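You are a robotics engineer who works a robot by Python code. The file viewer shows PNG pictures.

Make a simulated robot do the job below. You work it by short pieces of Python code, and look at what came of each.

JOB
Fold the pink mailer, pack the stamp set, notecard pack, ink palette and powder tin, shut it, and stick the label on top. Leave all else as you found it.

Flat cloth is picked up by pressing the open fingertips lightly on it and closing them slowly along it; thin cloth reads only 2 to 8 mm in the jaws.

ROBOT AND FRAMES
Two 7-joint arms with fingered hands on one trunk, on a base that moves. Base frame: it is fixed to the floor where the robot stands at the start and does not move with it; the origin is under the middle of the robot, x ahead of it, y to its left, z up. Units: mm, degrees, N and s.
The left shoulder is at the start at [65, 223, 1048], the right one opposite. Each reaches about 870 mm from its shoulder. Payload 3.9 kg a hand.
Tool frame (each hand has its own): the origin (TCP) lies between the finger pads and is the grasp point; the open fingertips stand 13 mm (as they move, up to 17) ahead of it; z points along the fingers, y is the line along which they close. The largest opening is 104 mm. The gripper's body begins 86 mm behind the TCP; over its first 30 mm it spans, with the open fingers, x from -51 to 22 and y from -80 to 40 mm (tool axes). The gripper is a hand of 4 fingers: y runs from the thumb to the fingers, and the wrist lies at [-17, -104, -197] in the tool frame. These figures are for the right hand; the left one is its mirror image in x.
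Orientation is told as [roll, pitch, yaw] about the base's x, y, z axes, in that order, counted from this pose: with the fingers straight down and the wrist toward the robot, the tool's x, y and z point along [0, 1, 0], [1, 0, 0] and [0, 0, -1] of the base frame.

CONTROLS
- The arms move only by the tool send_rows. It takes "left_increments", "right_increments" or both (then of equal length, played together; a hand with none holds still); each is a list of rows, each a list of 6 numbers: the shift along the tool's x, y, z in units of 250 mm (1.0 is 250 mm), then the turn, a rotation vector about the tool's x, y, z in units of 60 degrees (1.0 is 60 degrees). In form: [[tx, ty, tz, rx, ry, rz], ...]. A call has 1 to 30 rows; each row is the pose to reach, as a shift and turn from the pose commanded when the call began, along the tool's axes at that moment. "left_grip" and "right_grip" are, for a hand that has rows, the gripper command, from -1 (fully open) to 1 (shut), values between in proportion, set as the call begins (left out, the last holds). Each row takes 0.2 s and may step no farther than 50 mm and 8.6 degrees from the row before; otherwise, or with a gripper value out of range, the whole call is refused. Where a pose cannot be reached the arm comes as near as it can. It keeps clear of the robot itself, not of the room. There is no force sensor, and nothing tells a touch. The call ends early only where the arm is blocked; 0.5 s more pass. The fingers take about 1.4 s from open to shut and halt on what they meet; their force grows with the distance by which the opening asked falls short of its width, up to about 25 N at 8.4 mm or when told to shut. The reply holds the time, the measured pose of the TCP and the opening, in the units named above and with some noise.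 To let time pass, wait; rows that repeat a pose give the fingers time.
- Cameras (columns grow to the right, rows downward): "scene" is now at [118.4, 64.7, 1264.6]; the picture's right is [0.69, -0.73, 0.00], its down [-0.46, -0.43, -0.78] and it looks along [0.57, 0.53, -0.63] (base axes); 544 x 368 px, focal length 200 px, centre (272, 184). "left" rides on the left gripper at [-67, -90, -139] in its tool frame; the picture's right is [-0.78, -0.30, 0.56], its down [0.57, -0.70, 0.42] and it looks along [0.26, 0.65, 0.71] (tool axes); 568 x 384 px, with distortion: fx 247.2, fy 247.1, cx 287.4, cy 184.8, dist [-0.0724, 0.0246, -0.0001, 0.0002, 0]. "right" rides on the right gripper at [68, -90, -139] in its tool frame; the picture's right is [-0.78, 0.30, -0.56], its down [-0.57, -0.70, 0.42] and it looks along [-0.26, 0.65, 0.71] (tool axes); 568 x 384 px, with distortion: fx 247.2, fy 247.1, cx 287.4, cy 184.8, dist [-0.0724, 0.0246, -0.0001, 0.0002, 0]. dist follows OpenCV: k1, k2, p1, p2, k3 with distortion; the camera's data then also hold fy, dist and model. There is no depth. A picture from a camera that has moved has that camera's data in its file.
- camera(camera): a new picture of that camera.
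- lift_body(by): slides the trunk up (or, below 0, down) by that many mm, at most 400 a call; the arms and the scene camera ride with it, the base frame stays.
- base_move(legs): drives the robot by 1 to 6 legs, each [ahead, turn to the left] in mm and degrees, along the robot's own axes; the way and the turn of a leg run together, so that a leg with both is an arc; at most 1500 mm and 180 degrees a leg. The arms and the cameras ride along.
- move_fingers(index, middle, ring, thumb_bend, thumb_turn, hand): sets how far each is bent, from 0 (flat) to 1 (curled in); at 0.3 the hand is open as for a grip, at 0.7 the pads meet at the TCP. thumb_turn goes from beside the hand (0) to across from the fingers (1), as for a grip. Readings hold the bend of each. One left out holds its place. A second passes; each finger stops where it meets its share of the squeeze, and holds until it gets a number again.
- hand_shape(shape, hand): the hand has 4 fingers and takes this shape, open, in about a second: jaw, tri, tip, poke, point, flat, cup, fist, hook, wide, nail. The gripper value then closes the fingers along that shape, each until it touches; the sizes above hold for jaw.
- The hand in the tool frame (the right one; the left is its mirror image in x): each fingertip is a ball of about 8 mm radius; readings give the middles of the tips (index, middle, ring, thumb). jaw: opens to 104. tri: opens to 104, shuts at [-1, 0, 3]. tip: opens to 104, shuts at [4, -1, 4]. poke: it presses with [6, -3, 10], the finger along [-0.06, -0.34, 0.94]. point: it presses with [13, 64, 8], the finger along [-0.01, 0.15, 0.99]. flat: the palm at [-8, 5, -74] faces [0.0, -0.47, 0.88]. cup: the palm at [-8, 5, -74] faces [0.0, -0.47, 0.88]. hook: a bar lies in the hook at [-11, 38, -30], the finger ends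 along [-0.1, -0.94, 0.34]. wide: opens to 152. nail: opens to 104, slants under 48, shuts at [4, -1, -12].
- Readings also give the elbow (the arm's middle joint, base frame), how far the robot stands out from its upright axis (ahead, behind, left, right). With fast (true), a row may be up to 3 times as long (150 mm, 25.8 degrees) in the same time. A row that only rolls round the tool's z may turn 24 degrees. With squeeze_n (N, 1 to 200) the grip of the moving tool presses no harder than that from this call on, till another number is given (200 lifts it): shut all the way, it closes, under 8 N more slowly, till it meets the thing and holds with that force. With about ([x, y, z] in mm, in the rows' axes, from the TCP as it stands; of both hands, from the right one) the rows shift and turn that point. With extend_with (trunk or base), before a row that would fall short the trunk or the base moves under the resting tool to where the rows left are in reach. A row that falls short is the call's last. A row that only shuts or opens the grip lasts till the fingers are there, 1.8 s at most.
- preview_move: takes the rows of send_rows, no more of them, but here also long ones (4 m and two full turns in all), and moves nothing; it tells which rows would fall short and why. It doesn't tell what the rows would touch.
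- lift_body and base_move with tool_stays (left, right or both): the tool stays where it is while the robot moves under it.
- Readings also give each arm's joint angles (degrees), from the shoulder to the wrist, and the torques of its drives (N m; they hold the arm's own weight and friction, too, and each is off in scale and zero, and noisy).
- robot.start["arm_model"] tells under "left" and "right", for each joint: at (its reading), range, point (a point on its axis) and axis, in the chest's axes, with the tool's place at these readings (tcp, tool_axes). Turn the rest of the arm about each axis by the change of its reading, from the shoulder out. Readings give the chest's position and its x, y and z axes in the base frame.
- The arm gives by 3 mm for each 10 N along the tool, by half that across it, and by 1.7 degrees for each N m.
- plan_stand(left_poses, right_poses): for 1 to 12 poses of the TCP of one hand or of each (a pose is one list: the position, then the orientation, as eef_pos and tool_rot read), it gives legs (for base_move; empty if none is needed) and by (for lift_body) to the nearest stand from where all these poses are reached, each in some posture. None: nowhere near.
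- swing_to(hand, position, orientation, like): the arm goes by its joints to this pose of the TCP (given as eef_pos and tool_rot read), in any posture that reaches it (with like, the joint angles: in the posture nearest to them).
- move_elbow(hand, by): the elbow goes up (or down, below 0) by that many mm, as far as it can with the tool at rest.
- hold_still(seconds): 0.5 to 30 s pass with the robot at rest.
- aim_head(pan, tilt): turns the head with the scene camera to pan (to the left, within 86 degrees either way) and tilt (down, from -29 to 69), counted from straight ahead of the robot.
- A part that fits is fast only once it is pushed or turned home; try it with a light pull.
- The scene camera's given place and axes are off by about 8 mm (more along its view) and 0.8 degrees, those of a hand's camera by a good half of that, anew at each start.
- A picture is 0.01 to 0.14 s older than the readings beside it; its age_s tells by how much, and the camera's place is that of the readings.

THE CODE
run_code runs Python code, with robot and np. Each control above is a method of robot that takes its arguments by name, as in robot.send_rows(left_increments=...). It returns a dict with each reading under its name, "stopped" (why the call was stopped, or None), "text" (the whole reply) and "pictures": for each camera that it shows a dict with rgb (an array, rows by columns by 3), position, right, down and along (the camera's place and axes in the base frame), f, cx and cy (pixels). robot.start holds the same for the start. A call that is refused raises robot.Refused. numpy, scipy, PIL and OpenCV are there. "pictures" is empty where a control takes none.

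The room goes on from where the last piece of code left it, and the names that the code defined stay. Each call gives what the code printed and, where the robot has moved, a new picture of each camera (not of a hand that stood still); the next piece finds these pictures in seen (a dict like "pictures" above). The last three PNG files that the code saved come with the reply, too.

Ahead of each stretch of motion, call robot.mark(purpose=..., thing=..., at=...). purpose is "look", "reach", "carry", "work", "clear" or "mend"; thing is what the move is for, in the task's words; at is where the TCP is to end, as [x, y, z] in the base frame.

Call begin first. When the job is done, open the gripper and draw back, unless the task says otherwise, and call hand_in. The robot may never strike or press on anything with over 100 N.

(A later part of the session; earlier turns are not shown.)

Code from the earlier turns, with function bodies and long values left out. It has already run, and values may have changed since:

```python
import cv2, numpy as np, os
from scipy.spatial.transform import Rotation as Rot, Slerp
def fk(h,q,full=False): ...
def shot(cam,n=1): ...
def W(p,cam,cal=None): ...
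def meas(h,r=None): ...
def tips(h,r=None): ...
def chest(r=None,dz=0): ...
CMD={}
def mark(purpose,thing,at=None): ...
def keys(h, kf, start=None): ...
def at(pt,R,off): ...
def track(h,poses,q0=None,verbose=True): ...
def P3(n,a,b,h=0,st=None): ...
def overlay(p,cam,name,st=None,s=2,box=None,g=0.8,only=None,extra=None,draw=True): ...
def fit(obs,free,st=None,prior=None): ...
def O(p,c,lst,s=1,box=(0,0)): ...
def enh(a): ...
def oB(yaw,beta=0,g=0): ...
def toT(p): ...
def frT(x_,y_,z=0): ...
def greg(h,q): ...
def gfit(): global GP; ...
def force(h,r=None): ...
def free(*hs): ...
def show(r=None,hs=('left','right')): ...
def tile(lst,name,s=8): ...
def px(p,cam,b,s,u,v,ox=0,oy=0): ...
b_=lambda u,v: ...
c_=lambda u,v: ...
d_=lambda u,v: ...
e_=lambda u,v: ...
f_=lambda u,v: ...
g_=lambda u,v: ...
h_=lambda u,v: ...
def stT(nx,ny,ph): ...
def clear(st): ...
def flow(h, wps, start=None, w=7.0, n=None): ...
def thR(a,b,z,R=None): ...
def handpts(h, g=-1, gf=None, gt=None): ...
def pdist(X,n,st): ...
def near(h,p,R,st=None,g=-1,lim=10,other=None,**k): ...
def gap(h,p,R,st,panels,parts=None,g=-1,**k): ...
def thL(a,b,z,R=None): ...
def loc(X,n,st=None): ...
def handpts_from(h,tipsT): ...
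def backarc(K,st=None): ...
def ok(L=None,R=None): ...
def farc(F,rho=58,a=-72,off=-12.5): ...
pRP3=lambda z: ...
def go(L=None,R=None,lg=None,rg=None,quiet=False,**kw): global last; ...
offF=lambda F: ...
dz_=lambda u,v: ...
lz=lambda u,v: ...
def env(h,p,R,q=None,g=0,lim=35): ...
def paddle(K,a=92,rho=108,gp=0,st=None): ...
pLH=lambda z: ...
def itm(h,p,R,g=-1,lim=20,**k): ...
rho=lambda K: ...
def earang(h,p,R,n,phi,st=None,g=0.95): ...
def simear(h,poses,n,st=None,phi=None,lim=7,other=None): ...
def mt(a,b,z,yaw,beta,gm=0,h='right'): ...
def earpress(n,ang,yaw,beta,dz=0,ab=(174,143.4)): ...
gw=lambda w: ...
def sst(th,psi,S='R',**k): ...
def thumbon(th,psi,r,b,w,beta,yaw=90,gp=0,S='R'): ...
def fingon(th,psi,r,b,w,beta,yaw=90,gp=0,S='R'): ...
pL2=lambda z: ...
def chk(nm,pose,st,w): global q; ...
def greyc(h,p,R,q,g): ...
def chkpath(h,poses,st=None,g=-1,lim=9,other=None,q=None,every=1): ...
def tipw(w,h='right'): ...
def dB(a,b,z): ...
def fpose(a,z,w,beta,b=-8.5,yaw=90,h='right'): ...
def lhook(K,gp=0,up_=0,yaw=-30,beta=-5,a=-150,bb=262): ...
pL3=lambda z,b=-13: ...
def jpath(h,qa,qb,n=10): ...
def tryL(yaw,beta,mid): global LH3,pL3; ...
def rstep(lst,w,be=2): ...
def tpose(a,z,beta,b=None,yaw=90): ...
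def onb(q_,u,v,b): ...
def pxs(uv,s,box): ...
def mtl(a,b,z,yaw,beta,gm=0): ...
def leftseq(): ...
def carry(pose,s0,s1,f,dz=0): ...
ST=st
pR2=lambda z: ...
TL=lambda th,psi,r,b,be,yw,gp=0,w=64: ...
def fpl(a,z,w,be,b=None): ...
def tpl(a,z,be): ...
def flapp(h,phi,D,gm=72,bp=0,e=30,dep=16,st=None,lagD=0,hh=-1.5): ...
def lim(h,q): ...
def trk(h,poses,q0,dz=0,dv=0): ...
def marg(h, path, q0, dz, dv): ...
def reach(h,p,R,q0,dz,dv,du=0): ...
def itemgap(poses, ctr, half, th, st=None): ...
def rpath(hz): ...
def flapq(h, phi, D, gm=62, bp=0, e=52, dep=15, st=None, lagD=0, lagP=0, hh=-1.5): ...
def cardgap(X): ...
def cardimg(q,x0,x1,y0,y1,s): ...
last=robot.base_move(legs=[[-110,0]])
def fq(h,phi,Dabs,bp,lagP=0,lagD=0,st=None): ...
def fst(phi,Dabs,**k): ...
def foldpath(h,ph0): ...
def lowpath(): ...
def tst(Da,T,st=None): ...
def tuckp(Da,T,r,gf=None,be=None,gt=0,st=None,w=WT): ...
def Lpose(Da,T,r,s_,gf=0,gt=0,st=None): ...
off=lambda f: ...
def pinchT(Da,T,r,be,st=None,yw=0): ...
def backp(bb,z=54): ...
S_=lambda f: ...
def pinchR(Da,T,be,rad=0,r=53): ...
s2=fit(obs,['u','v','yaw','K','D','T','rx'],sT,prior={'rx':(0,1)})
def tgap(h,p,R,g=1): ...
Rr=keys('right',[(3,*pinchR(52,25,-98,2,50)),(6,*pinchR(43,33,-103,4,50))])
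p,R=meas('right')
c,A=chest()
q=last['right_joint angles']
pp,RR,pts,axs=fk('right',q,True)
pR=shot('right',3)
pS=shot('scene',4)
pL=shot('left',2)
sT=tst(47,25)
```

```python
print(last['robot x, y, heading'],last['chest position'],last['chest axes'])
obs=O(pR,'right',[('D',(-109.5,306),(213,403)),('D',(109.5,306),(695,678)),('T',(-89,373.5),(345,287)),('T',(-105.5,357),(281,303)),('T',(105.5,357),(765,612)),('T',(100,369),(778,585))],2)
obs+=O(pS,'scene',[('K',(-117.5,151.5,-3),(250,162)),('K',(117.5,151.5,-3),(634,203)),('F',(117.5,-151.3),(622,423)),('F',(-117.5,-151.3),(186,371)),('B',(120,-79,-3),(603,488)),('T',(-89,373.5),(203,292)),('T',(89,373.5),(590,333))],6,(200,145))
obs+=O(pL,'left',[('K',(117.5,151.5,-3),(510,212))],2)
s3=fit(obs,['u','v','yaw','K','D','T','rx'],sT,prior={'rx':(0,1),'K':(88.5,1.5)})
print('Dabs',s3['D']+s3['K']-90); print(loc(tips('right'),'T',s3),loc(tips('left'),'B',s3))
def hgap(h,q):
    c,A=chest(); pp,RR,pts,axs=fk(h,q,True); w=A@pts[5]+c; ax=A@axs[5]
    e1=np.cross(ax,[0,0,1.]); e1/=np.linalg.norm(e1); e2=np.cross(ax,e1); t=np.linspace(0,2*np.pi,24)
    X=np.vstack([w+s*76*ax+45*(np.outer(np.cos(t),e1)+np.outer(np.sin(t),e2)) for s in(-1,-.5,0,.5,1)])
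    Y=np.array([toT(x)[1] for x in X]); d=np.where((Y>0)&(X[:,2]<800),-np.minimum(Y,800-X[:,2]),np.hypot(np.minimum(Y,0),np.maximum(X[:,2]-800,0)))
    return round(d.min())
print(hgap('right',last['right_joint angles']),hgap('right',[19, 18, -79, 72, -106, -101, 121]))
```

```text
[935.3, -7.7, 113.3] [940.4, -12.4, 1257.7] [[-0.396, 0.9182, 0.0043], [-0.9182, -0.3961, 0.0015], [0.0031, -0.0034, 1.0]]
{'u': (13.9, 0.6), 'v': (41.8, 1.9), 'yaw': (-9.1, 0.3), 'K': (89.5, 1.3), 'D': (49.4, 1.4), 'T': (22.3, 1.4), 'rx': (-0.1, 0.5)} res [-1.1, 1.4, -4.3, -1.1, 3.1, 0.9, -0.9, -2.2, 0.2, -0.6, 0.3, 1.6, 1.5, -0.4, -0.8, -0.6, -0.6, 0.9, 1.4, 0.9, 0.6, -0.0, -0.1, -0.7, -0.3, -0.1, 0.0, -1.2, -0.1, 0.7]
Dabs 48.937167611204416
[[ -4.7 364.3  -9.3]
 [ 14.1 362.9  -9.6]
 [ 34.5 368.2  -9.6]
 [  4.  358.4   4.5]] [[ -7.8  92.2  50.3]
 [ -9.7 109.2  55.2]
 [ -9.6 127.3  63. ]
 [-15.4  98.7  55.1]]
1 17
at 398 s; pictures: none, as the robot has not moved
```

```python
ST.update(s3); ST['rx']=0; ST['v']=43
aP=5
Rr=keys('right',[(2,*pinchR(48.5,23,-89,2,54)),(5,*pinchR(48,38,-87,12,54))])
q=np.array(last['right_joint angles'])
for p,R in Rr+[pinchR(48,50,-86,13,54),pinchR(48,62,-85,13,54)]:
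    q=track('right',[(p,R)],q,verbose=False); print(loc(p,'B'),q.round().astype(int).tolist(),tgap('right',p,R),hgap('right',q))
if ok(R=Rr):
    mark('work','mailer tuck flap',Rr[-1][0])
    go(R=Rr,quiet=True); show(); print(last['chest position'])
    pR=shot('right',3); pS=shot('scene',3)
    sT=tst(48,36)
    overlay(pR,'right','b.png',st=sT,s=2,only=['D','T','F'],g=0.6)
    overlay(pS,'scene','a.png',st=sT,s=9,box=(215,145,320,235),only=['D','T','F','K'])
```

```text
[  4.4 -90.3 189.7] [21, 20, -77, 78, -105, -97, 116] wrist/table:66 23
[  5.  -88.7 189.9] [19, 20, -75, 83, -103, -94, 113] wrist/table:85 42
[  5.2 -86.7 187.5] [18, 20, -75, 83, -103, -93, 114] wrist/table:84 42
[  5.2 -84.4 181.3] [17, 20, -74, 82, -103, -93, 114] wrist/table:81 38
[  5.  -81.9 172.3] [17, 19, -74, 80, -103, -92, 116] wrist/table:74 32
[  5.  -80.3 161.1] [16, 18, -73, 78, -103, -92, 117] wrist/table:68 26
[  5.  -77.3 150.7] [16, 18, -73, 77, -103, -92, 118] wrist/table:62 21
steps {'right': (np.float64(9.3), np.float64(5.4))} 5
every row is in reach
right fingertips at the last pose, as now bent (base frame): [[733.0, 413.0, 984.0], [751.0, 417.0, 984.0], [771.0, 419.0, 986.0], [741.0, 412.0, 969.0]]
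t 401.5 stopped: None
  left [ 14.9 147.2 858.1] err [1.  2.4 1.1] [ 0.  -0.   0.3] w 0.1 q [51, 23, -47, 46, -90, 57, 91] F [ -2.7 -11.1   1. ]
  right [  4.3 -39.4 975.9] err [-1.6 -0.8  0.6] [ 0.2 -0.4  0.3] w 0.5 q [19, 20, -77, 81, -101, -95, 115] F [ 0.8 11.6 -6.4]
[936.6, -10.2, 1256.5]
at 402 s; pictures: scene, right, left, b.png, a.png
```

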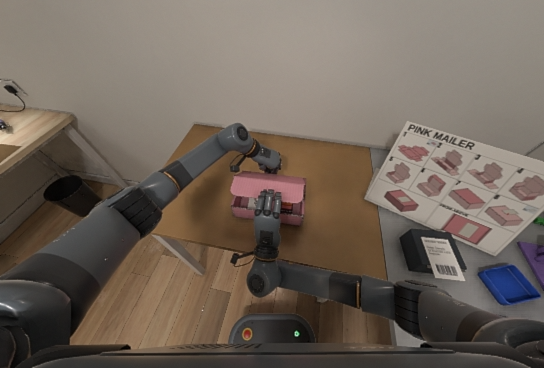

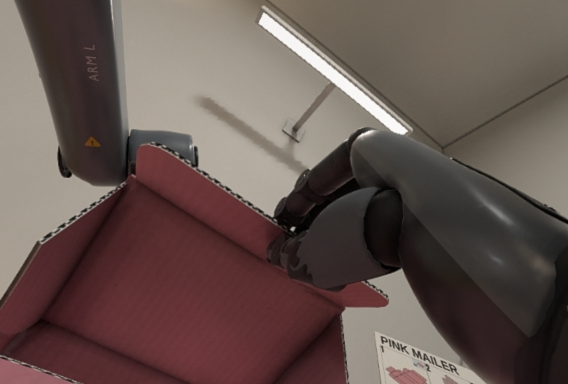

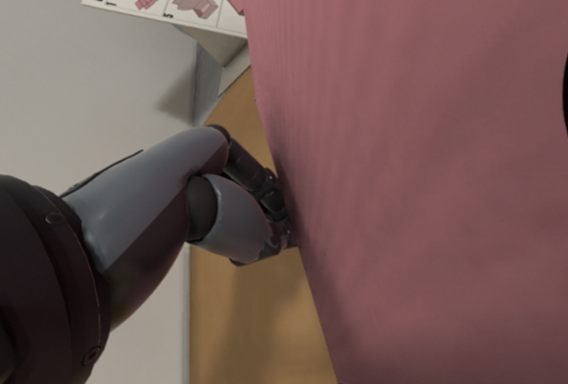

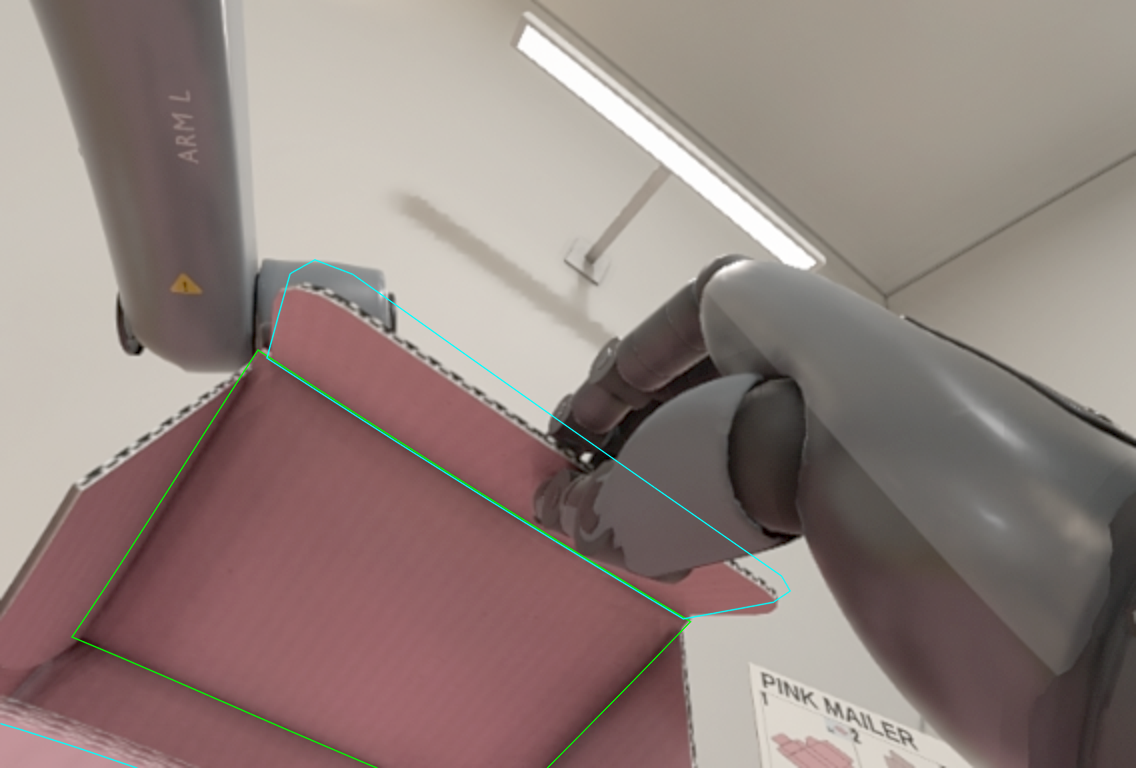

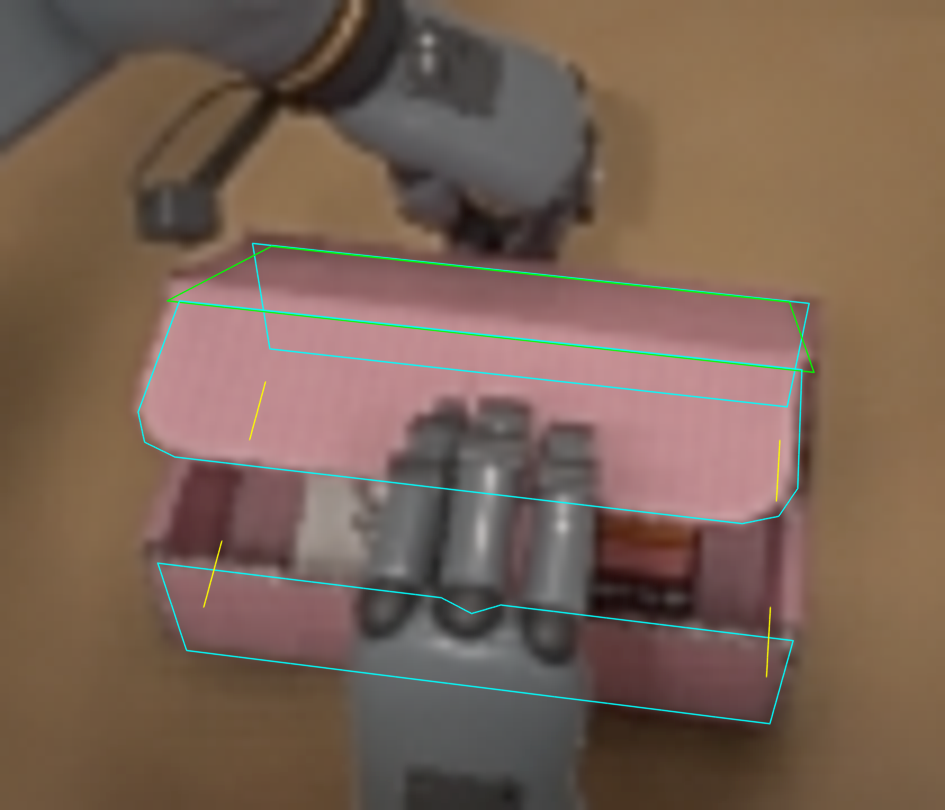

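```python
pR=shot('right',2); pS=shot('scene',4); pL=shot('left',2)
sT=tst(47,48)
overlay(pR,'right','b.png',st=sT,s=3,box=(0,100,420,384),only=['D','T','F','dL'],g=0.6)
overlay(pS,'scene','a.png',st=sT,s=9,box=(215,145,320,235),draw=False)
overlay(pL,'left','c.png',st=sT,s=2,only=['D','T','K'])
```

```text
at 405 s; pictures: b.png, a.png, c.png
```

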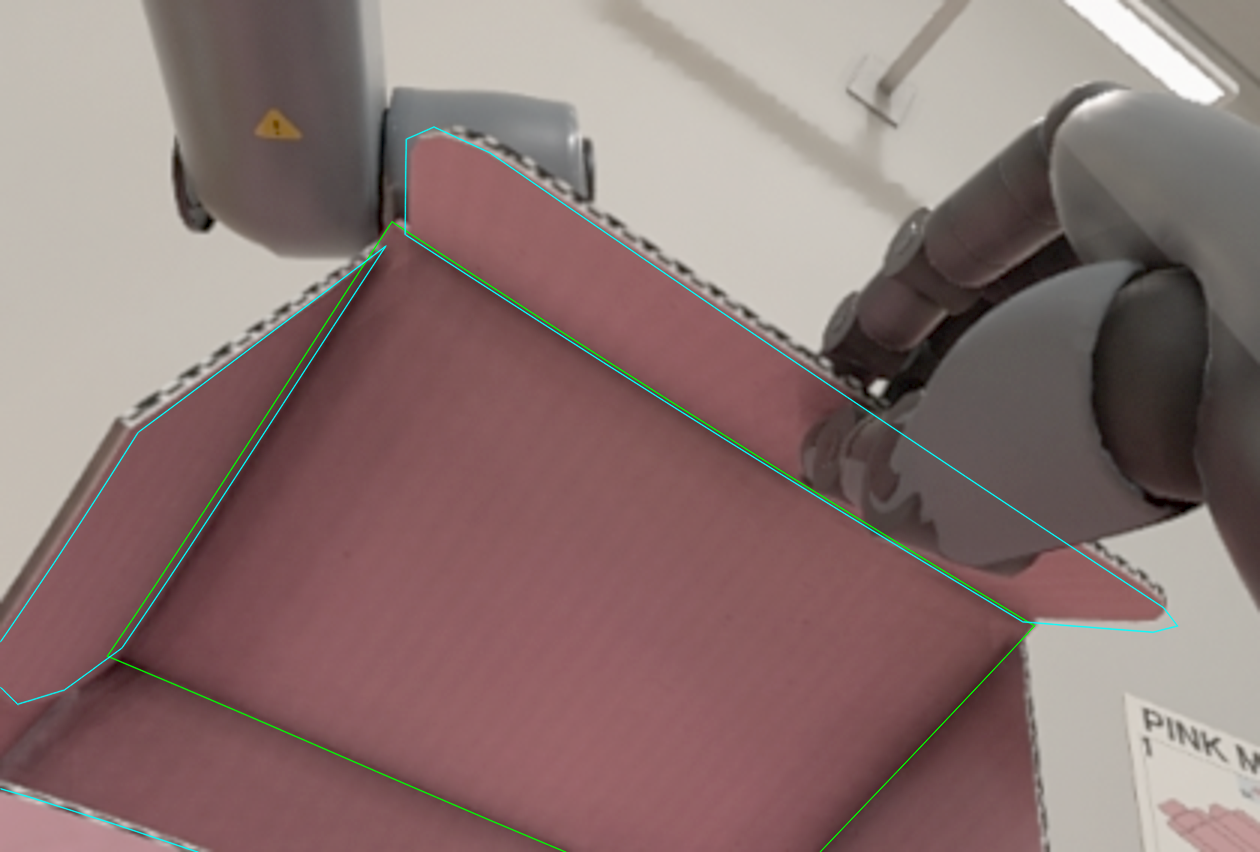

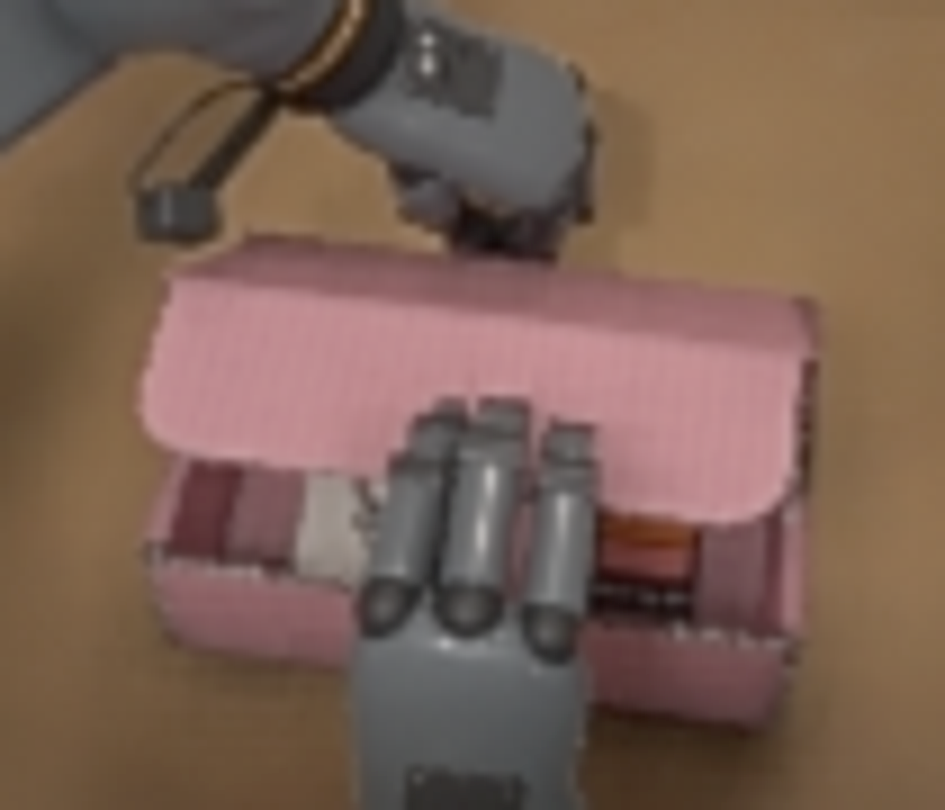

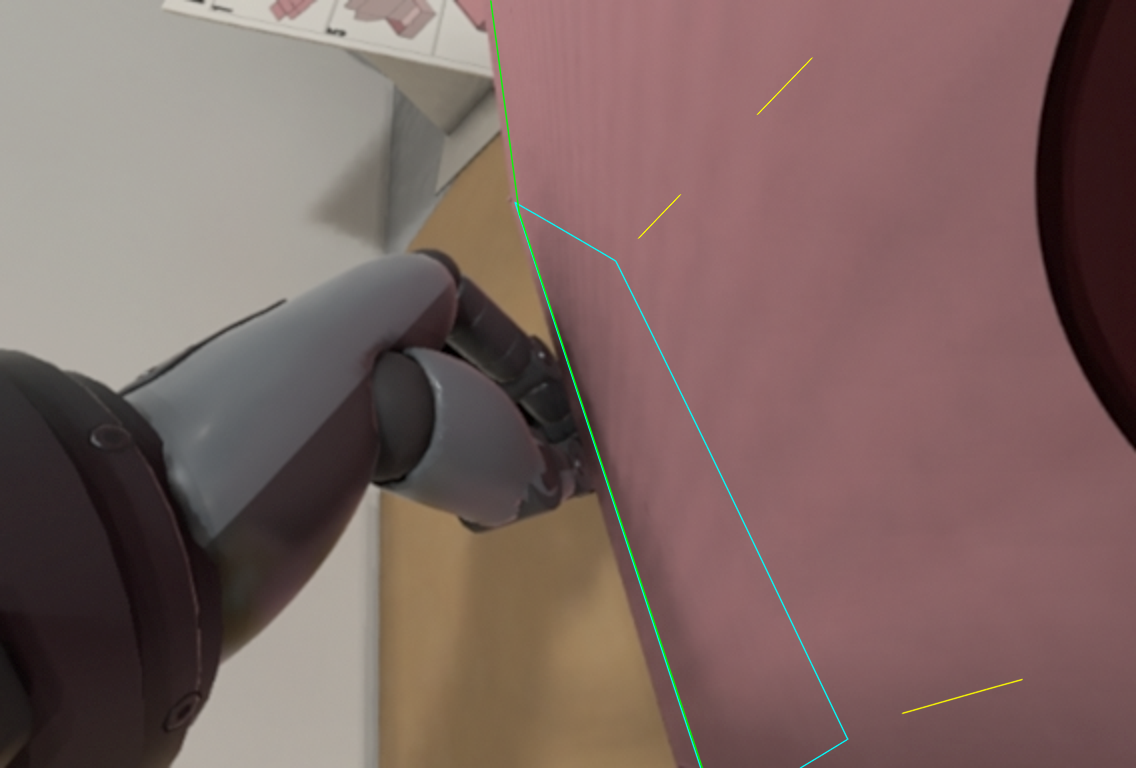

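```python
obs=O(pR,'right',[('D',(-109.5,306),(392,222)),('D',(109.5,306),(1032,628)),('T',(-89,373.5),(480,145)),('T',(-105.5,357),(406,143)),('T',(100,369),(1165,612)),('D',(-109.5,151.5),(108,660))],3,(0,100))
obs+=O(pS,'scene',[('K',(-117.5,151.5,-3),(246,237)),('K',(117.5,151.5,-3),(817,300)),('F',(117.5,-151.3),(797,643)),('F',(-117.5,-151.3),(148,550)),('B',(120,-79,-3),(770,730)),('B',(-120,-79,-3),(175,645)),('T',(-105.5,306,-3),(175,277)),('T',(105.5,306,-3),(803,350)),('T',(-89,373.5),(178,455)),('T',(89,373.5),(745,525))],9,(215,145))
obs+=O(pL,'left',[('K',(117.5,151.5,-3),(510,200))],2)
s4=fit(obs,['u','v','yaw','K','D','T','rx'],sT,prior={'rx':(0,1),'K':(88.5,1.5)})
print('Dabs',s4['D']+s4['K']-90); print(loc(tips('right'),'T',s4),loc(tips('left'),'B',s4)); print(near('left',*meas('left'),st=s4,g=1,lim=60))
print(last['right_bend'],last['right_fingertips'])
overlay(pR,'right','b.png',st=s4,s=3,box=(0,100,420,384),only=['D','T','F','dL'],g=0.6)
overlay(pS,'scene','a.png',st=s4,s=9,box=(215,145,320,235),only=['D','T','F','K'])
```

```text
{'u': (13.5, 0.4), 'v': (43.2, 1.5), 'yaw': (-10.1, 0.3), 'K': (89.2, 1.2), 'D': (47.2, 1.3), 'T': (48.1, 1.1), 'rx': (-0.5, 0.4)} res [-0.4, 0.5, -0.6, -2.8, 1.3, 1.4, -0.9, -1.5, 1.2, 0.2, 0.9, -0.3, 1.3, -0.4, -0.7, 0.1, -1.0, -0.1, 0.7, 0.5, 0.0, 0.3, 0.2, 0.4, 0.4, -0.4, -0.2, -0.0, -0.1, -0.1, -1.4, 0.3, 1.6, 2.4, -0.5, 0.5]
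Dabs 46.41450424993795
[[ -1.5 354.6  -9. ]
 [ 16.4 355.4  -7.9]
 [ 35.9 359.   -9.3]
 [  5.7 356.4   4.2]] [[-11.4  96.9  49.8]
 [-13.8 113.9  54.8]
 [-14.2 131.9  62.7]
 [-18.9 104.   53.9]]
idx/B+:45 mid/B+:57 th/B+:50 idx/K-:1 idxP/K-:6 palm/K+:52 mid/K-:21 midP/K-:23 rng/K-:41 rngP/K-:44 th/K-:2 thP/K-:0 thM/K+:20 idx/D-:2 idxP/D-:5 palm/D-:28 mid/D-:21 midP/D-:23 rng/D-:41 rngP/D-:44 th/D-:2 thP/D-:-0 thM/D-:8 wrist/D-:50 cam/D-:-1 cam/T-:4 thP/dL+:54 thM/dL+:53 wrist/dL+:58 cam/dL+:2 thM/iL-:59 idx/table:45 mid/table:49 rng/table:56 th/table:47
[0.7, 0.7, 0.7, 0.7, 1.0] [[6.9, 9.1, 3.2], [-11.0, 7.7, 2.1], [-30.4, 8.6, -2.0], [-0.2, -4.3, 2.8]]
at 405 s; pictures: b.png, a.png
```

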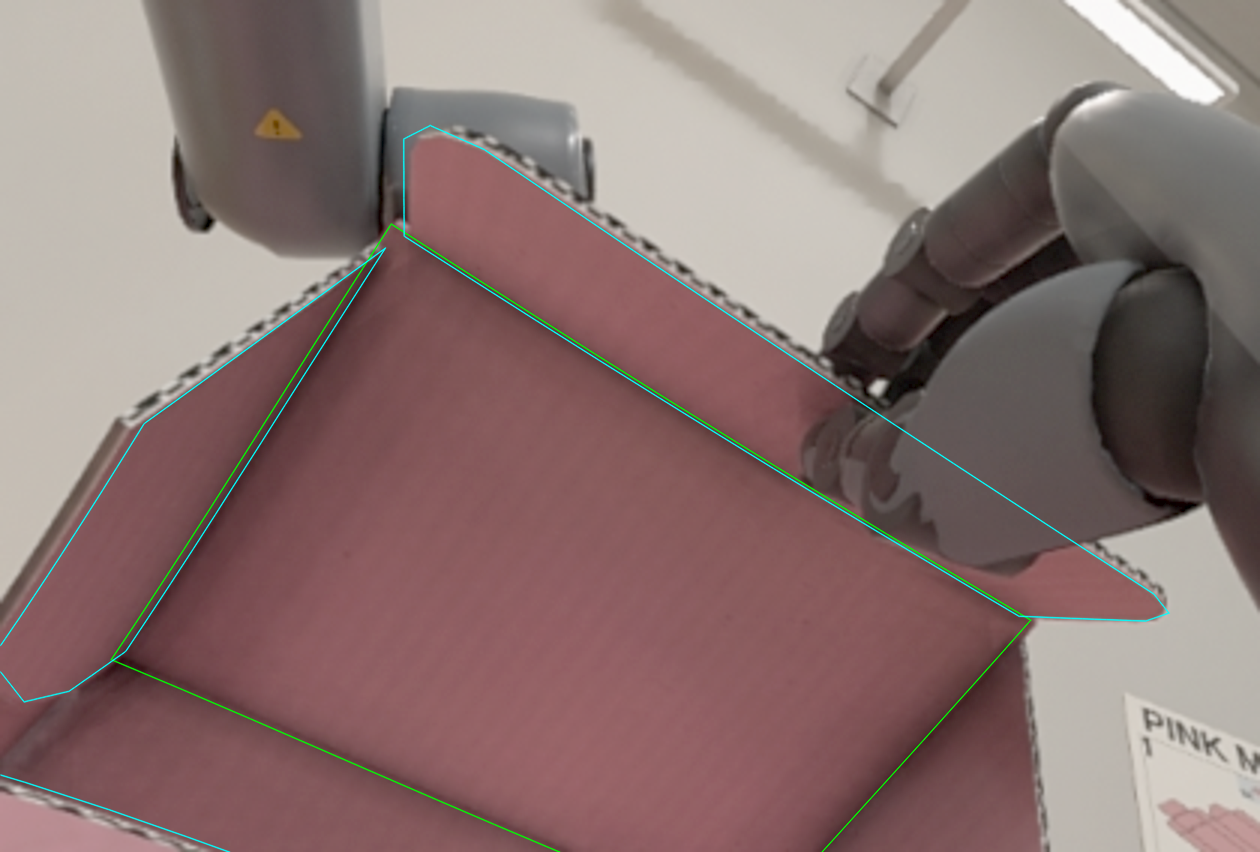

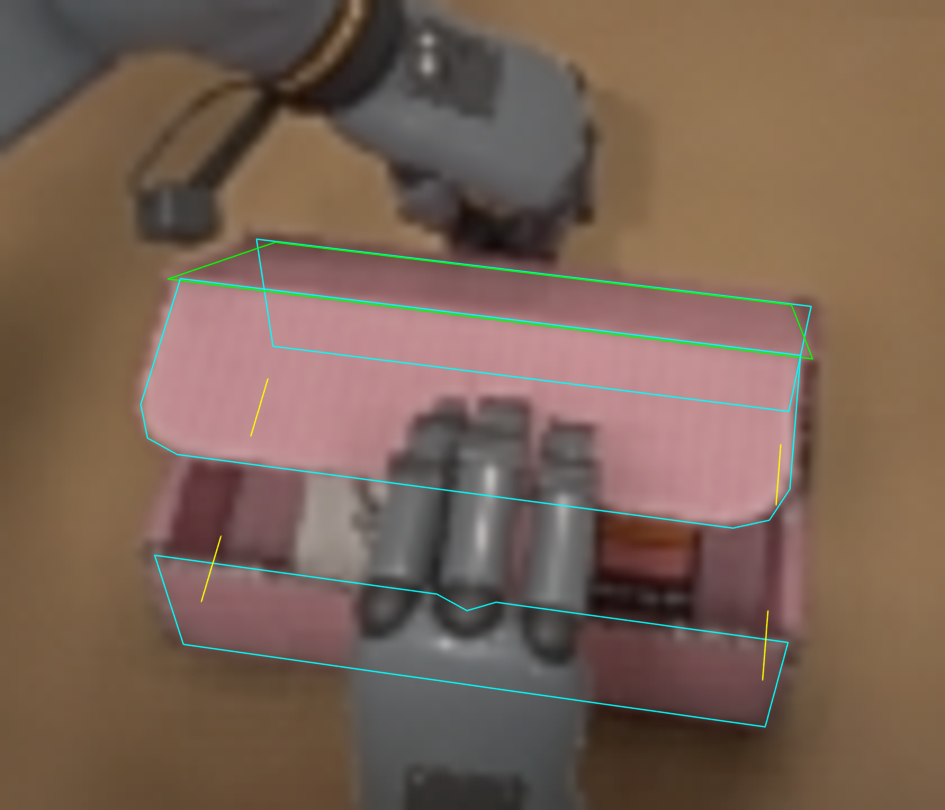

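```python
ST.update(s4); ST['rx']=0; ST['yaw']=-9.5
print(loc(W(pL,'left')['position'] if isinstance(W(pL,'left'),dict) else W(pL,'left')[0],'B'))
for k in ('ITM','ITEMS','IT','ITB'):
    if k in globals(): print(k,globals()[k])
```

```text
[-99.8  -7.2 179.1]
ITEMS {'white': (array([[ 360., -330.],
       [ 470., -330.],
       [ 470., -400.],
       [ 360., -400.]]), 830)}
at 405 s; pictures: none, as the robot has not moved
```

```python
p0=pinchR(46.4,48,-87,0,50)[0]; off=CMD['right'][0]-p0; print('off',off.round(1))
def pk(Da,T,be,k=1): p,R=pinchR(Da,T,be,0,50); return p+off*k,R
Rr=keys('right',[(2,*pk(47.3,58,-87)),(4,*pk(48,68,-87))])
q=np.array(last['right_joint angles'])
for p,R in Rr:
    q=track('right',[(p,R)],q,verbose=False); print(loc(p,'B'),q.round().astype(int).tolist(),tgap('right',p,R),hgap('right',q),near('right',p,R,st=tst(48,68),g=1,lim=12))
if hgap('right',q)>=12 and ok(R=Rr):
    mark('work','mailer tuck flap',Rr[-1][0])
    go(R=Rr,rg=1,quiet=True,squeeze_n=15); show(); print(last['chest position'])
    pR=shot('right',2); pS=shot('scene',3)
    sT=tst(48,68)
    overlay(pR,'right','b.png',st=sT,s=3,box=(0,100,420,384),only=['D','T','F','dL'],g=0.6)
    overlay(pS,'scene','a.png',st=sT,s=9,box=(215,145,320,235),only=['D','T','F','K'])
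```

```text
off [ 1.5  2.5 -2. ]
[  6.1 -82.  166.7] [18, 20, -76, 80, -101, -95, 116] wrist/table:70 28 idx/T-:9 mid/T-:9 rng/T-:11 th/T-:-7 thP/T-:-7
[  6.1 -82.  161.2] [18, 19, -75, 78, -102, -95, 116] wrist/table:66 24 idx/T-:4 mid/T-:4 rng/T-:6 th/T+:-9 thP/T+:-6
[  6.1 -81.4 156. ] [17, 18, -75, 77, -102, -95, 117] wrist/table:62 21 idx/T-:-1 mid/T-:-1 rng/T-:1 th/T+:-6 thP/T+:-3
[  6.1 -80.  151.1] [17, 18, -74, 76, -103, -94, 118] wrist/table:57 17 idx/T-:-6 mid/T-:-6 rng/T-:-4 th/T+:-0 thP/T+:1
steps {'right': (np.float64(5.7), np.float64(0.2))} 4
every row is in reach
right fingertips at the last pose, as now bent (base frame): [[733.0, 415.0, 961.0], [751.0, 418.0, 961.0], [770.0, 419.0, 962.0], [740.0, 415.0, 948.0]]
t 408.0 stopped: None
  left [ 13.9 144.3 859. ] err [ 0.  -0.4  2. ] [0.1 0.2 0.1] w 0.1 q [51, 23, -47, 46, -90, 57, 91] F [-2.2 -9.8  1.2]
  right [  3.5 -38.9 957.5] err [-2.8 -2.2  3.4] [ 0.7 -0.4  0.2] w 1.4 q [19, 18, -77, 76, -101, -96, 118] F [  1.6  13.1 -10.7]
[936.7, -10.5, 1257.6]
at 409 s; pictures: scene, right, b.png, a.png
```

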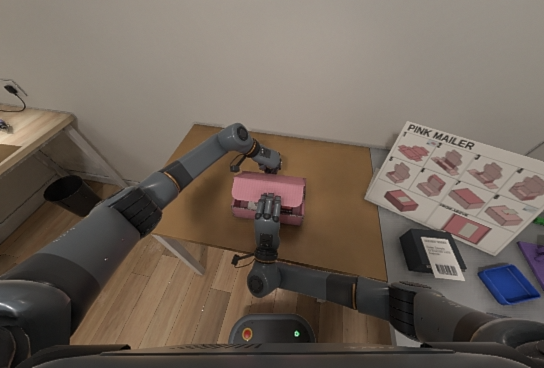

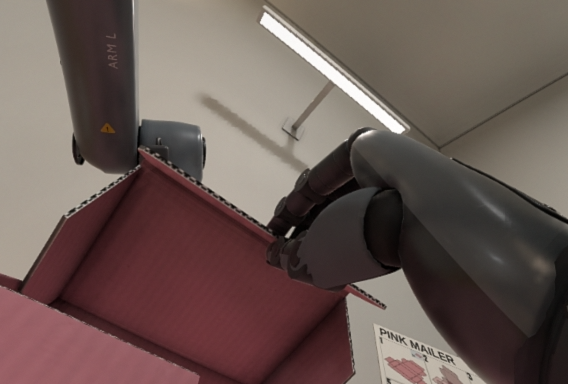

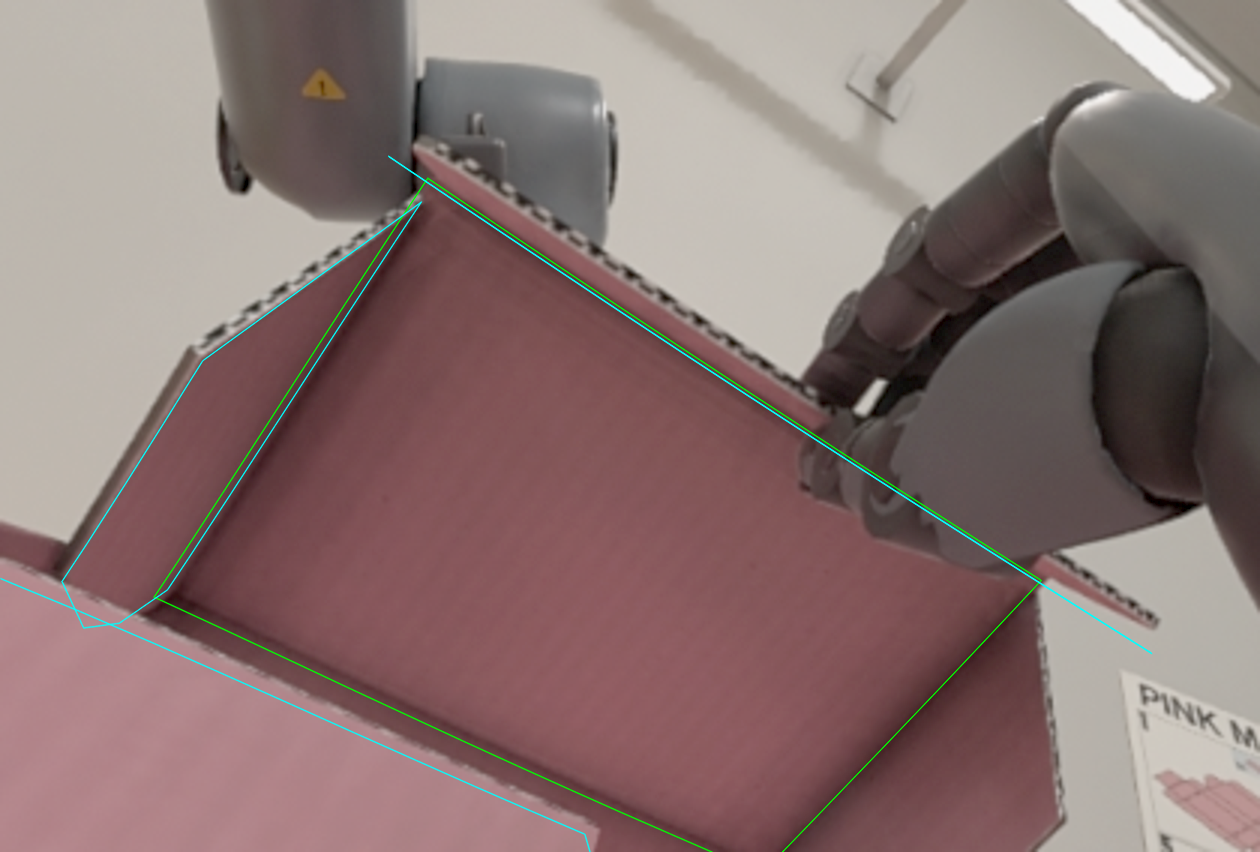

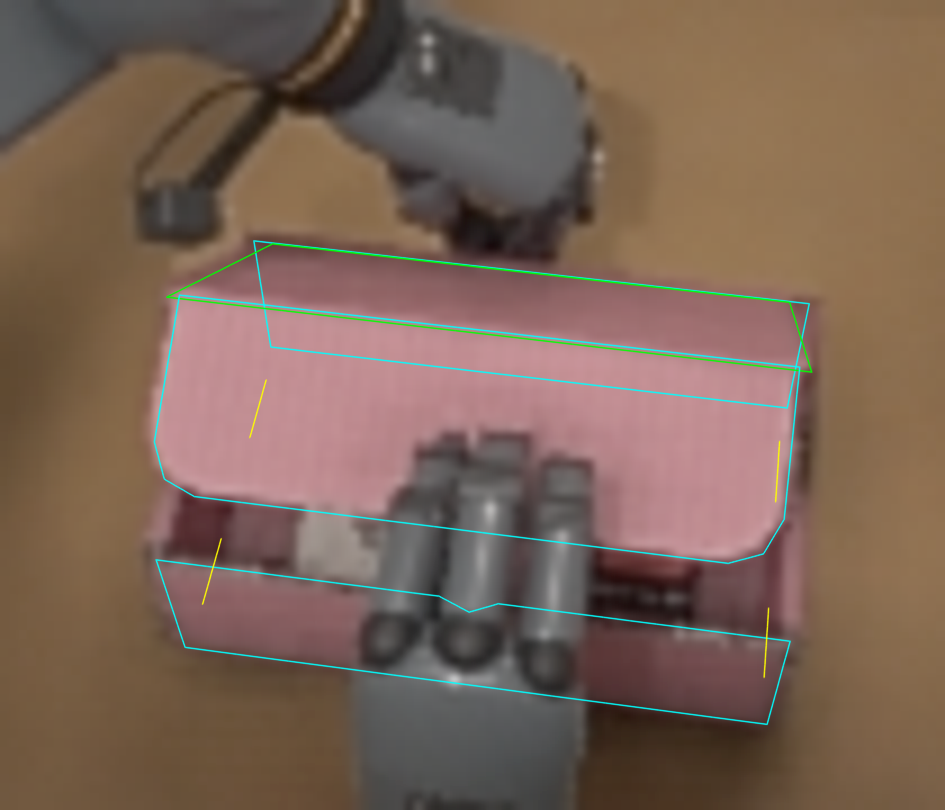

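```python
mark('work','mailer tuck flap',CMD['right'][0])
last=robot.move_fingers(hand='right',thumb_bend=0.35); show(); print(last['right_bend'],last['right_fingertips'])
pR=shot('right',2); pS=shot('scene',3)
sT=tst(48,70)
overlay(pR,'right','b.png',st=sT,s=3,box=(0,100,420,384),only=['D','T','F','dL'],g=0.6)
overlay(pS,'scene','a.png',st=sT,s=9,box=(215,145,320,235),only=['D','T','F','K'])
print(loc(tips('right'),'T',sT),loc(tips('right'),'B'))
```

```text
t 409.9 stopped: None
  left [ 14.2 144.7 858.7] err [ 0.3 -0.   1.7] [ 0.   0.2 -0. ] w 0.1 q [51, 23, -47, 46, -90, 57, 91] F [-1.5 -6.6 -0.6]
  right [  6.3 -34.6 954.1] err [0.1 2.1 0. ] [-0.1 -0.3  0.2] w 46.9 q [19, 18, -77, 76, -100, -96, 118] F [ 0.8  5.8 -3.6]
[0.68, 0.69, 0.7, 0.35, 1.0] [[8.9, 10.5, 4.4], [-10.9, 10.8, 3.2], [-30.2, 9.5, -0.7], [-7.9, -50.3, 3.5]]
[[ -3.2 345.9  -7.9]
 [ 16.6 346.6  -8.8]
 [ 35.9 350.5  -9.8]
 [ 14.  377.9  43.7]] [[ -3.2 -73.  161.3]
 [ 16.6 -74.1 161.8]
 [ 35.9 -78.  160.8]
 [ 14.  -77.1 100.7]]
at 410 s; pictures: scene, right, b.png, a.png
```

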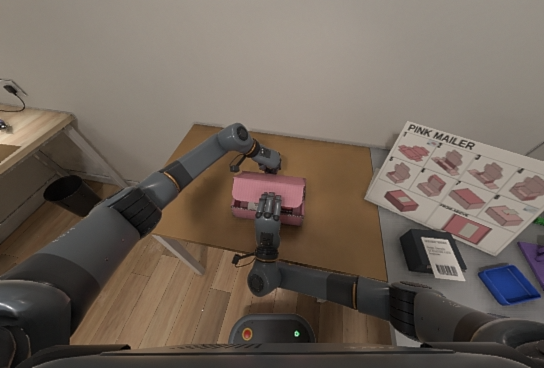

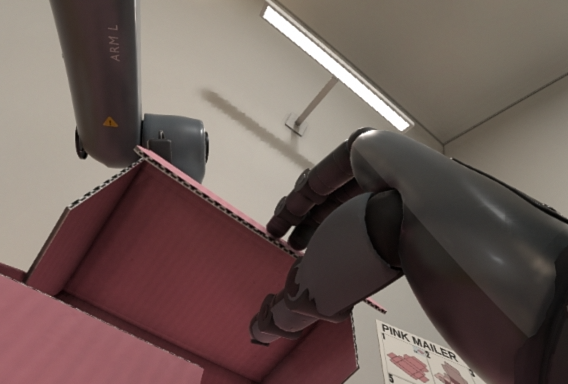

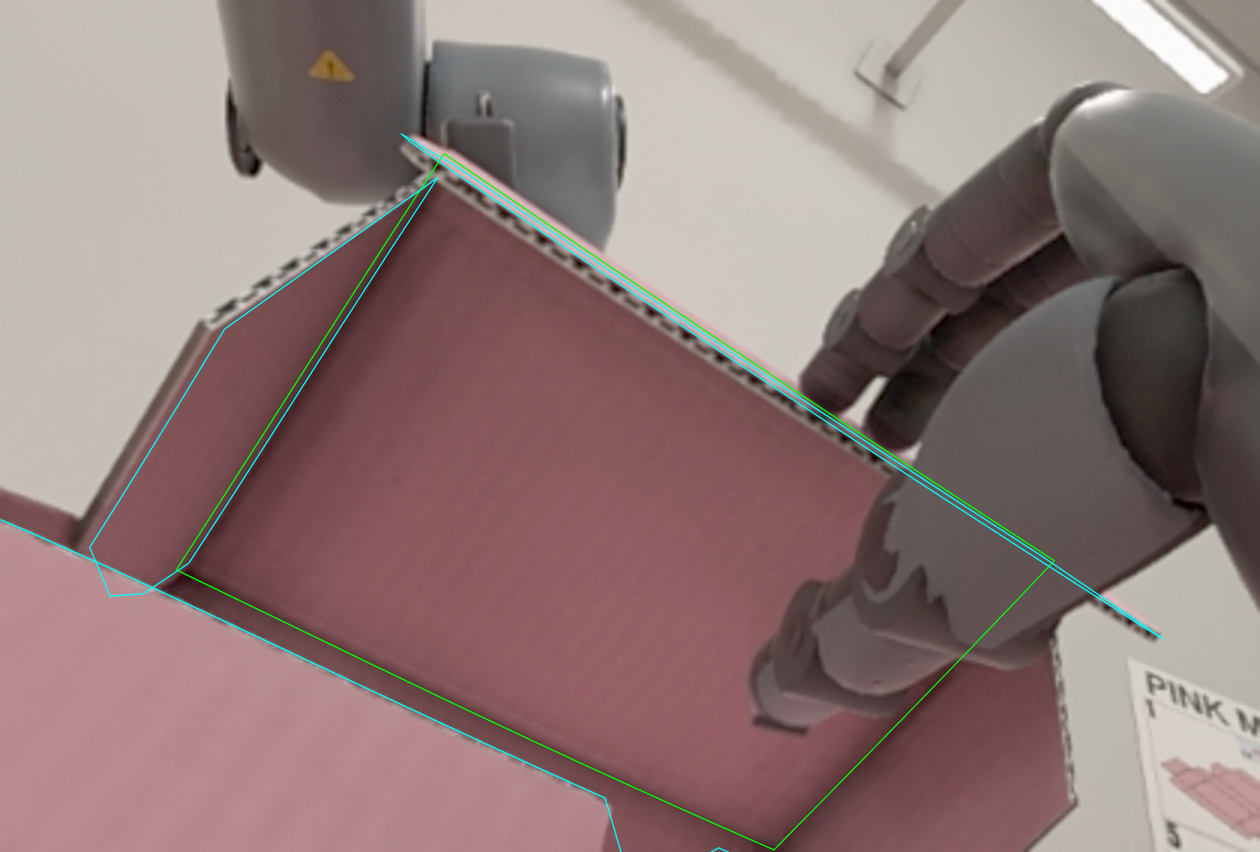

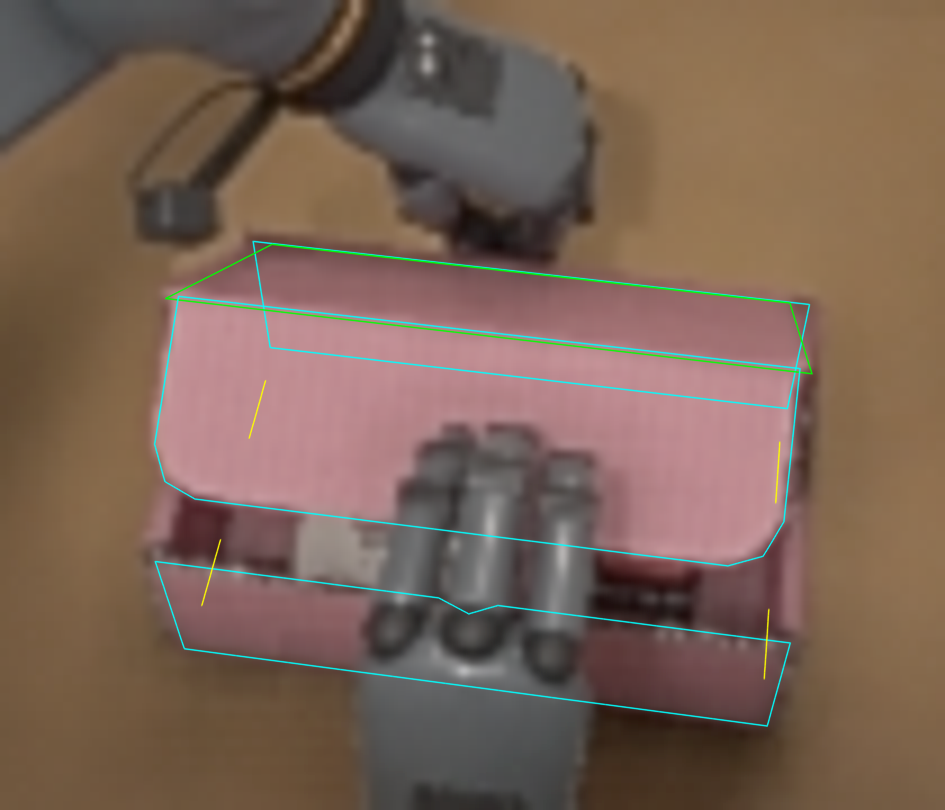

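```python
obs=O(pR,'right',[('D',(-109.5,306,-3),(445,148)),('T',(-105.5,357),(403,148)),('T',(100,369),(1157,640)),('D',(-109.5,151.5),(176,575)),('F',(-11,-151.3),(607,800)),('dL',(-174,278),(217,330))],3,(0,100))
obs+=O(pS,'scene',[('K',(-117.5,151.5,-3),(246,237)),('K',(117.5,151.5,-3),(817,300)),('F',(117.5,-151.3),(797,640)),('F',(-117.5,-151.3),(148,550)),('B',(120,-79,-3),(770,730)),('B',(-120,-79,-3),(175,645)),('T',(-105.5,306,-3),(175,280)),('T',(105.5,306,-3),(803,355)),('T',(-89,373.5),(192,498)),('T',(89,373.5),(730,568))],9,(215,145))
s5=fit(obs,['u','v','yaw','K','D','T','F'],sT,prior={'K':(88.5,1.5),'F':(88,2)})
ST.update(s5); D0_=s5['D']+s5['K']-90; T0_=s5['T']; print(D0_,T0_); lt=loc(tips('right'),'T'); print(lt)
FO=np.array(last['right_fingertips'][1]); r0_=lt[1,1]-306; h0_=lt[1,2]; aF=lt[1,0]; be0_=-87
def fp(Da,T,be,push=0):
    r=r0_-7.5*np.radians((Da+T)-(D0_+T0_)+be-be0_); s=tst(Da,T); R=oB(0,be,0)
    return at(P3('T',aF,306+r,h0_+push,s),R,FO),R
print('start diff',(CMD['right'][0]-fp(D0_,T0_,-87)[0]).round(1))
offF=CMD['right'][0]-fp(D0_,T0_,-87)[0]
seq=[(48.5,77,-81,0),(49.5,81,-74.5,.3),(51,86,-68,.6),(52.5,91,-62,1),(54,96,-57,1.3),(56,101,-53,1.6),(58,105,-50,2),(60,108,-48,2)]
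Rr=[(fp(*k)[0]+offF,fp(*k)[1]) for k in seq]
q=np.array(last['right_joint angles'])
for k,(p,R) in zip(seq,Rr):
    q=track('right',[(p,R)],q,verbose=False); s=tst(*k[:2])
    print(k,loc(p+R@FO,'B'),'tip',loc(P3('T',0,373.5,0,s),'B')[1:],q.round().astype(int).tolist(),hgap('right',q),near('right',p,R,st=s,g=1,gt=-0.6,lim=16),env('right',p,R,q))
ok(R=Rr)
```

```text
{'u': (13.5, 0.5), 'v': (43.7, 1.5), 'yaw': (-9.4, 0.3), 'K': (88.5, 1.2), 'D': (49.6, 1.2), 'T': (70.4, 1.0), 'F': (87.4, 1.4)} res [0.9, 1.9, -1.5, -3.1, -0.0, 0.4, -0.1, -1.9, -0.4, -0.5, 2.2, 0.5, 0.9, -0.4, -0.9, -0.5, -0.8, 0.4, 0.7, 1.4, 0.3, 0.0, 0.3, 0.8, 0.2, 1.4, -0.3, 1.0, 0.4, -0.1, -0.2, -0.6, 0.0, -0.3]
48.11561546076888 70.38667113370117
[[ -3.2 346.6  -9. ]
 [ 16.6 347.4  -9.9]
 [ 35.9 351.3 -10.9]
 [ 13.9 379.2  42.3]]
start diff [-0.  -2.2 -0. ]
(48.5, 77, -81, 0) [ 16.9 -74.2 157.1] tip [-88.9 132.9] [17, 19, -75, 80, -97, -92, 115] 33 idx/T-:-2 mid/T-:-2 rng/T-:-0 
(49.5, 81, -74.5, 0.3) [ 16.9 -73.1 152.6] tip [-87.  126.3] [14, 20, -74, 85, -94, -88, 112] 52 idx/T-:-2 mid/T-:-2 rng/T-:0 
(51, 86, -68, 0.6) [ 16.9 -71.9 146.8] tip [-84.2 117.8] [12, 20, -73, 89, -89, -85, 109] 69 idx/T-:-2 mid/T-:-2 rng/T-:1 
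(52.5, 91, -62, 1) [ 16.9 -70.5 141.4] tip [-80.7 109.9] [10, 20, -71, 93, -85, -82, 105] 84 idx/T-:-2 mid/T-:-2 rng/T-:1 
(54, 96, -57, 1.3) [ 16.9 -69.1 136.4] tip [-76.6 102.6] [9, 20, -70, 96, -81, -80, 101] 95 idx/T-:-1 mid/T-:-1 rng/T-:2 
(56, 101, -53, 1.6) [ 16.9 -68.1 130.6] tip [-72.2  94.7] [7, 20, -69, 97, -78, -78, 99] 102 idx/T-:-1 mid/T-:-1 rng/T-:2 
(58, 105, -50, 2) [ 16.9 -67.4 125.3] tip [-68.5  87.9] [7, 19, -68, 98, -76, -77, 97] 107 idx/T-:-1 mid/T-:-1 rng/T-:2 
(60, 108, -48, 2) [ 16.9 -67.5 120.4] tip [-65.5  81.9] [6, 19, -67, 99, -74, -76, 95] 109 idx/D+:13 mid/D+:13 rng/D+:15 idx/T-:-0 mid/T-:-0 rng/T-:2 
steps {'right': (np.float64(5.2), np.float64(6.5))} 8
every row is in reach
right fingertips at the last pose, as now bent (base frame): [[730.0, 423.0, 921.0], [748.0, 428.0, 922.0], [768.0, 429.0, 924.0], [756.0, 387.0, 876.0]]
at 412 s; pictures: scene
```

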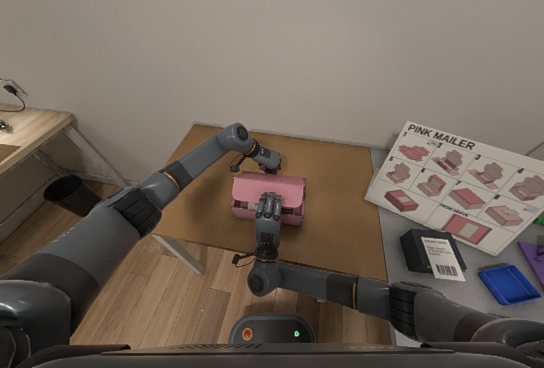

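```python
Rr=Rr[:7]
mark('work','mailer tuck flap',Rr[-1][0])
go(R=Rr,quiet=True); show(); print(last['right_bend'],last['right_fingertips'])
pR=shot('right',2); pS=shot('scene',3)
sT=tst(58,105)
overlay(pR,'right','b.png',st=sT,s=2,only=['D','T','F'],g=0.7)
overlay(pS,'scene','a.png',st=sT,s=9,box=(215,145,320,235),only=['D','T','F','K'])
print(loc(tips('right'),'T',sT),loc(tips('right'),'B'))
```

```text
t 414.4 stopped: None
  left [ 14.2 144.5 858.9] err [ 0.4 -0.3  1.9] [0.  0.1 0.1] w 0.1 q [51, 23, -47, 46, -90, 57, 91] F [-2.1 -8.3  0.3]
  right [  4.5 -33.  921.5] err [-2.3  0.2 -0.6] [-0. -0.  0.] w 45.6 q [10, 20, -71, 98, -72, -80, 97] F [ 0.3  9.1 -6.6]
[0.7, 0.7, 0.7, 0.35, 1.0] [[7.1, 7.9, 3.3], [-10.8, 11.0, 2.2], [-30.2, 9.5, -0.7], [-7.9, -51.7, 3.2]]
[[ -3.4 340.7 -11. ]
 [ 14.5 337.4 -10.8]
 [ 33.9 337.7 -14.1]
 [ 11.6 395.5 -34.4]] [[  -3.4  -69.4  122.4]
 [  14.5  -68.3  125.5]
 [  33.9  -71.5  126.2]
 [  11.6 -107.8   76.8]]
at 415 s; pictures: scene, right, b.png, a.png
```

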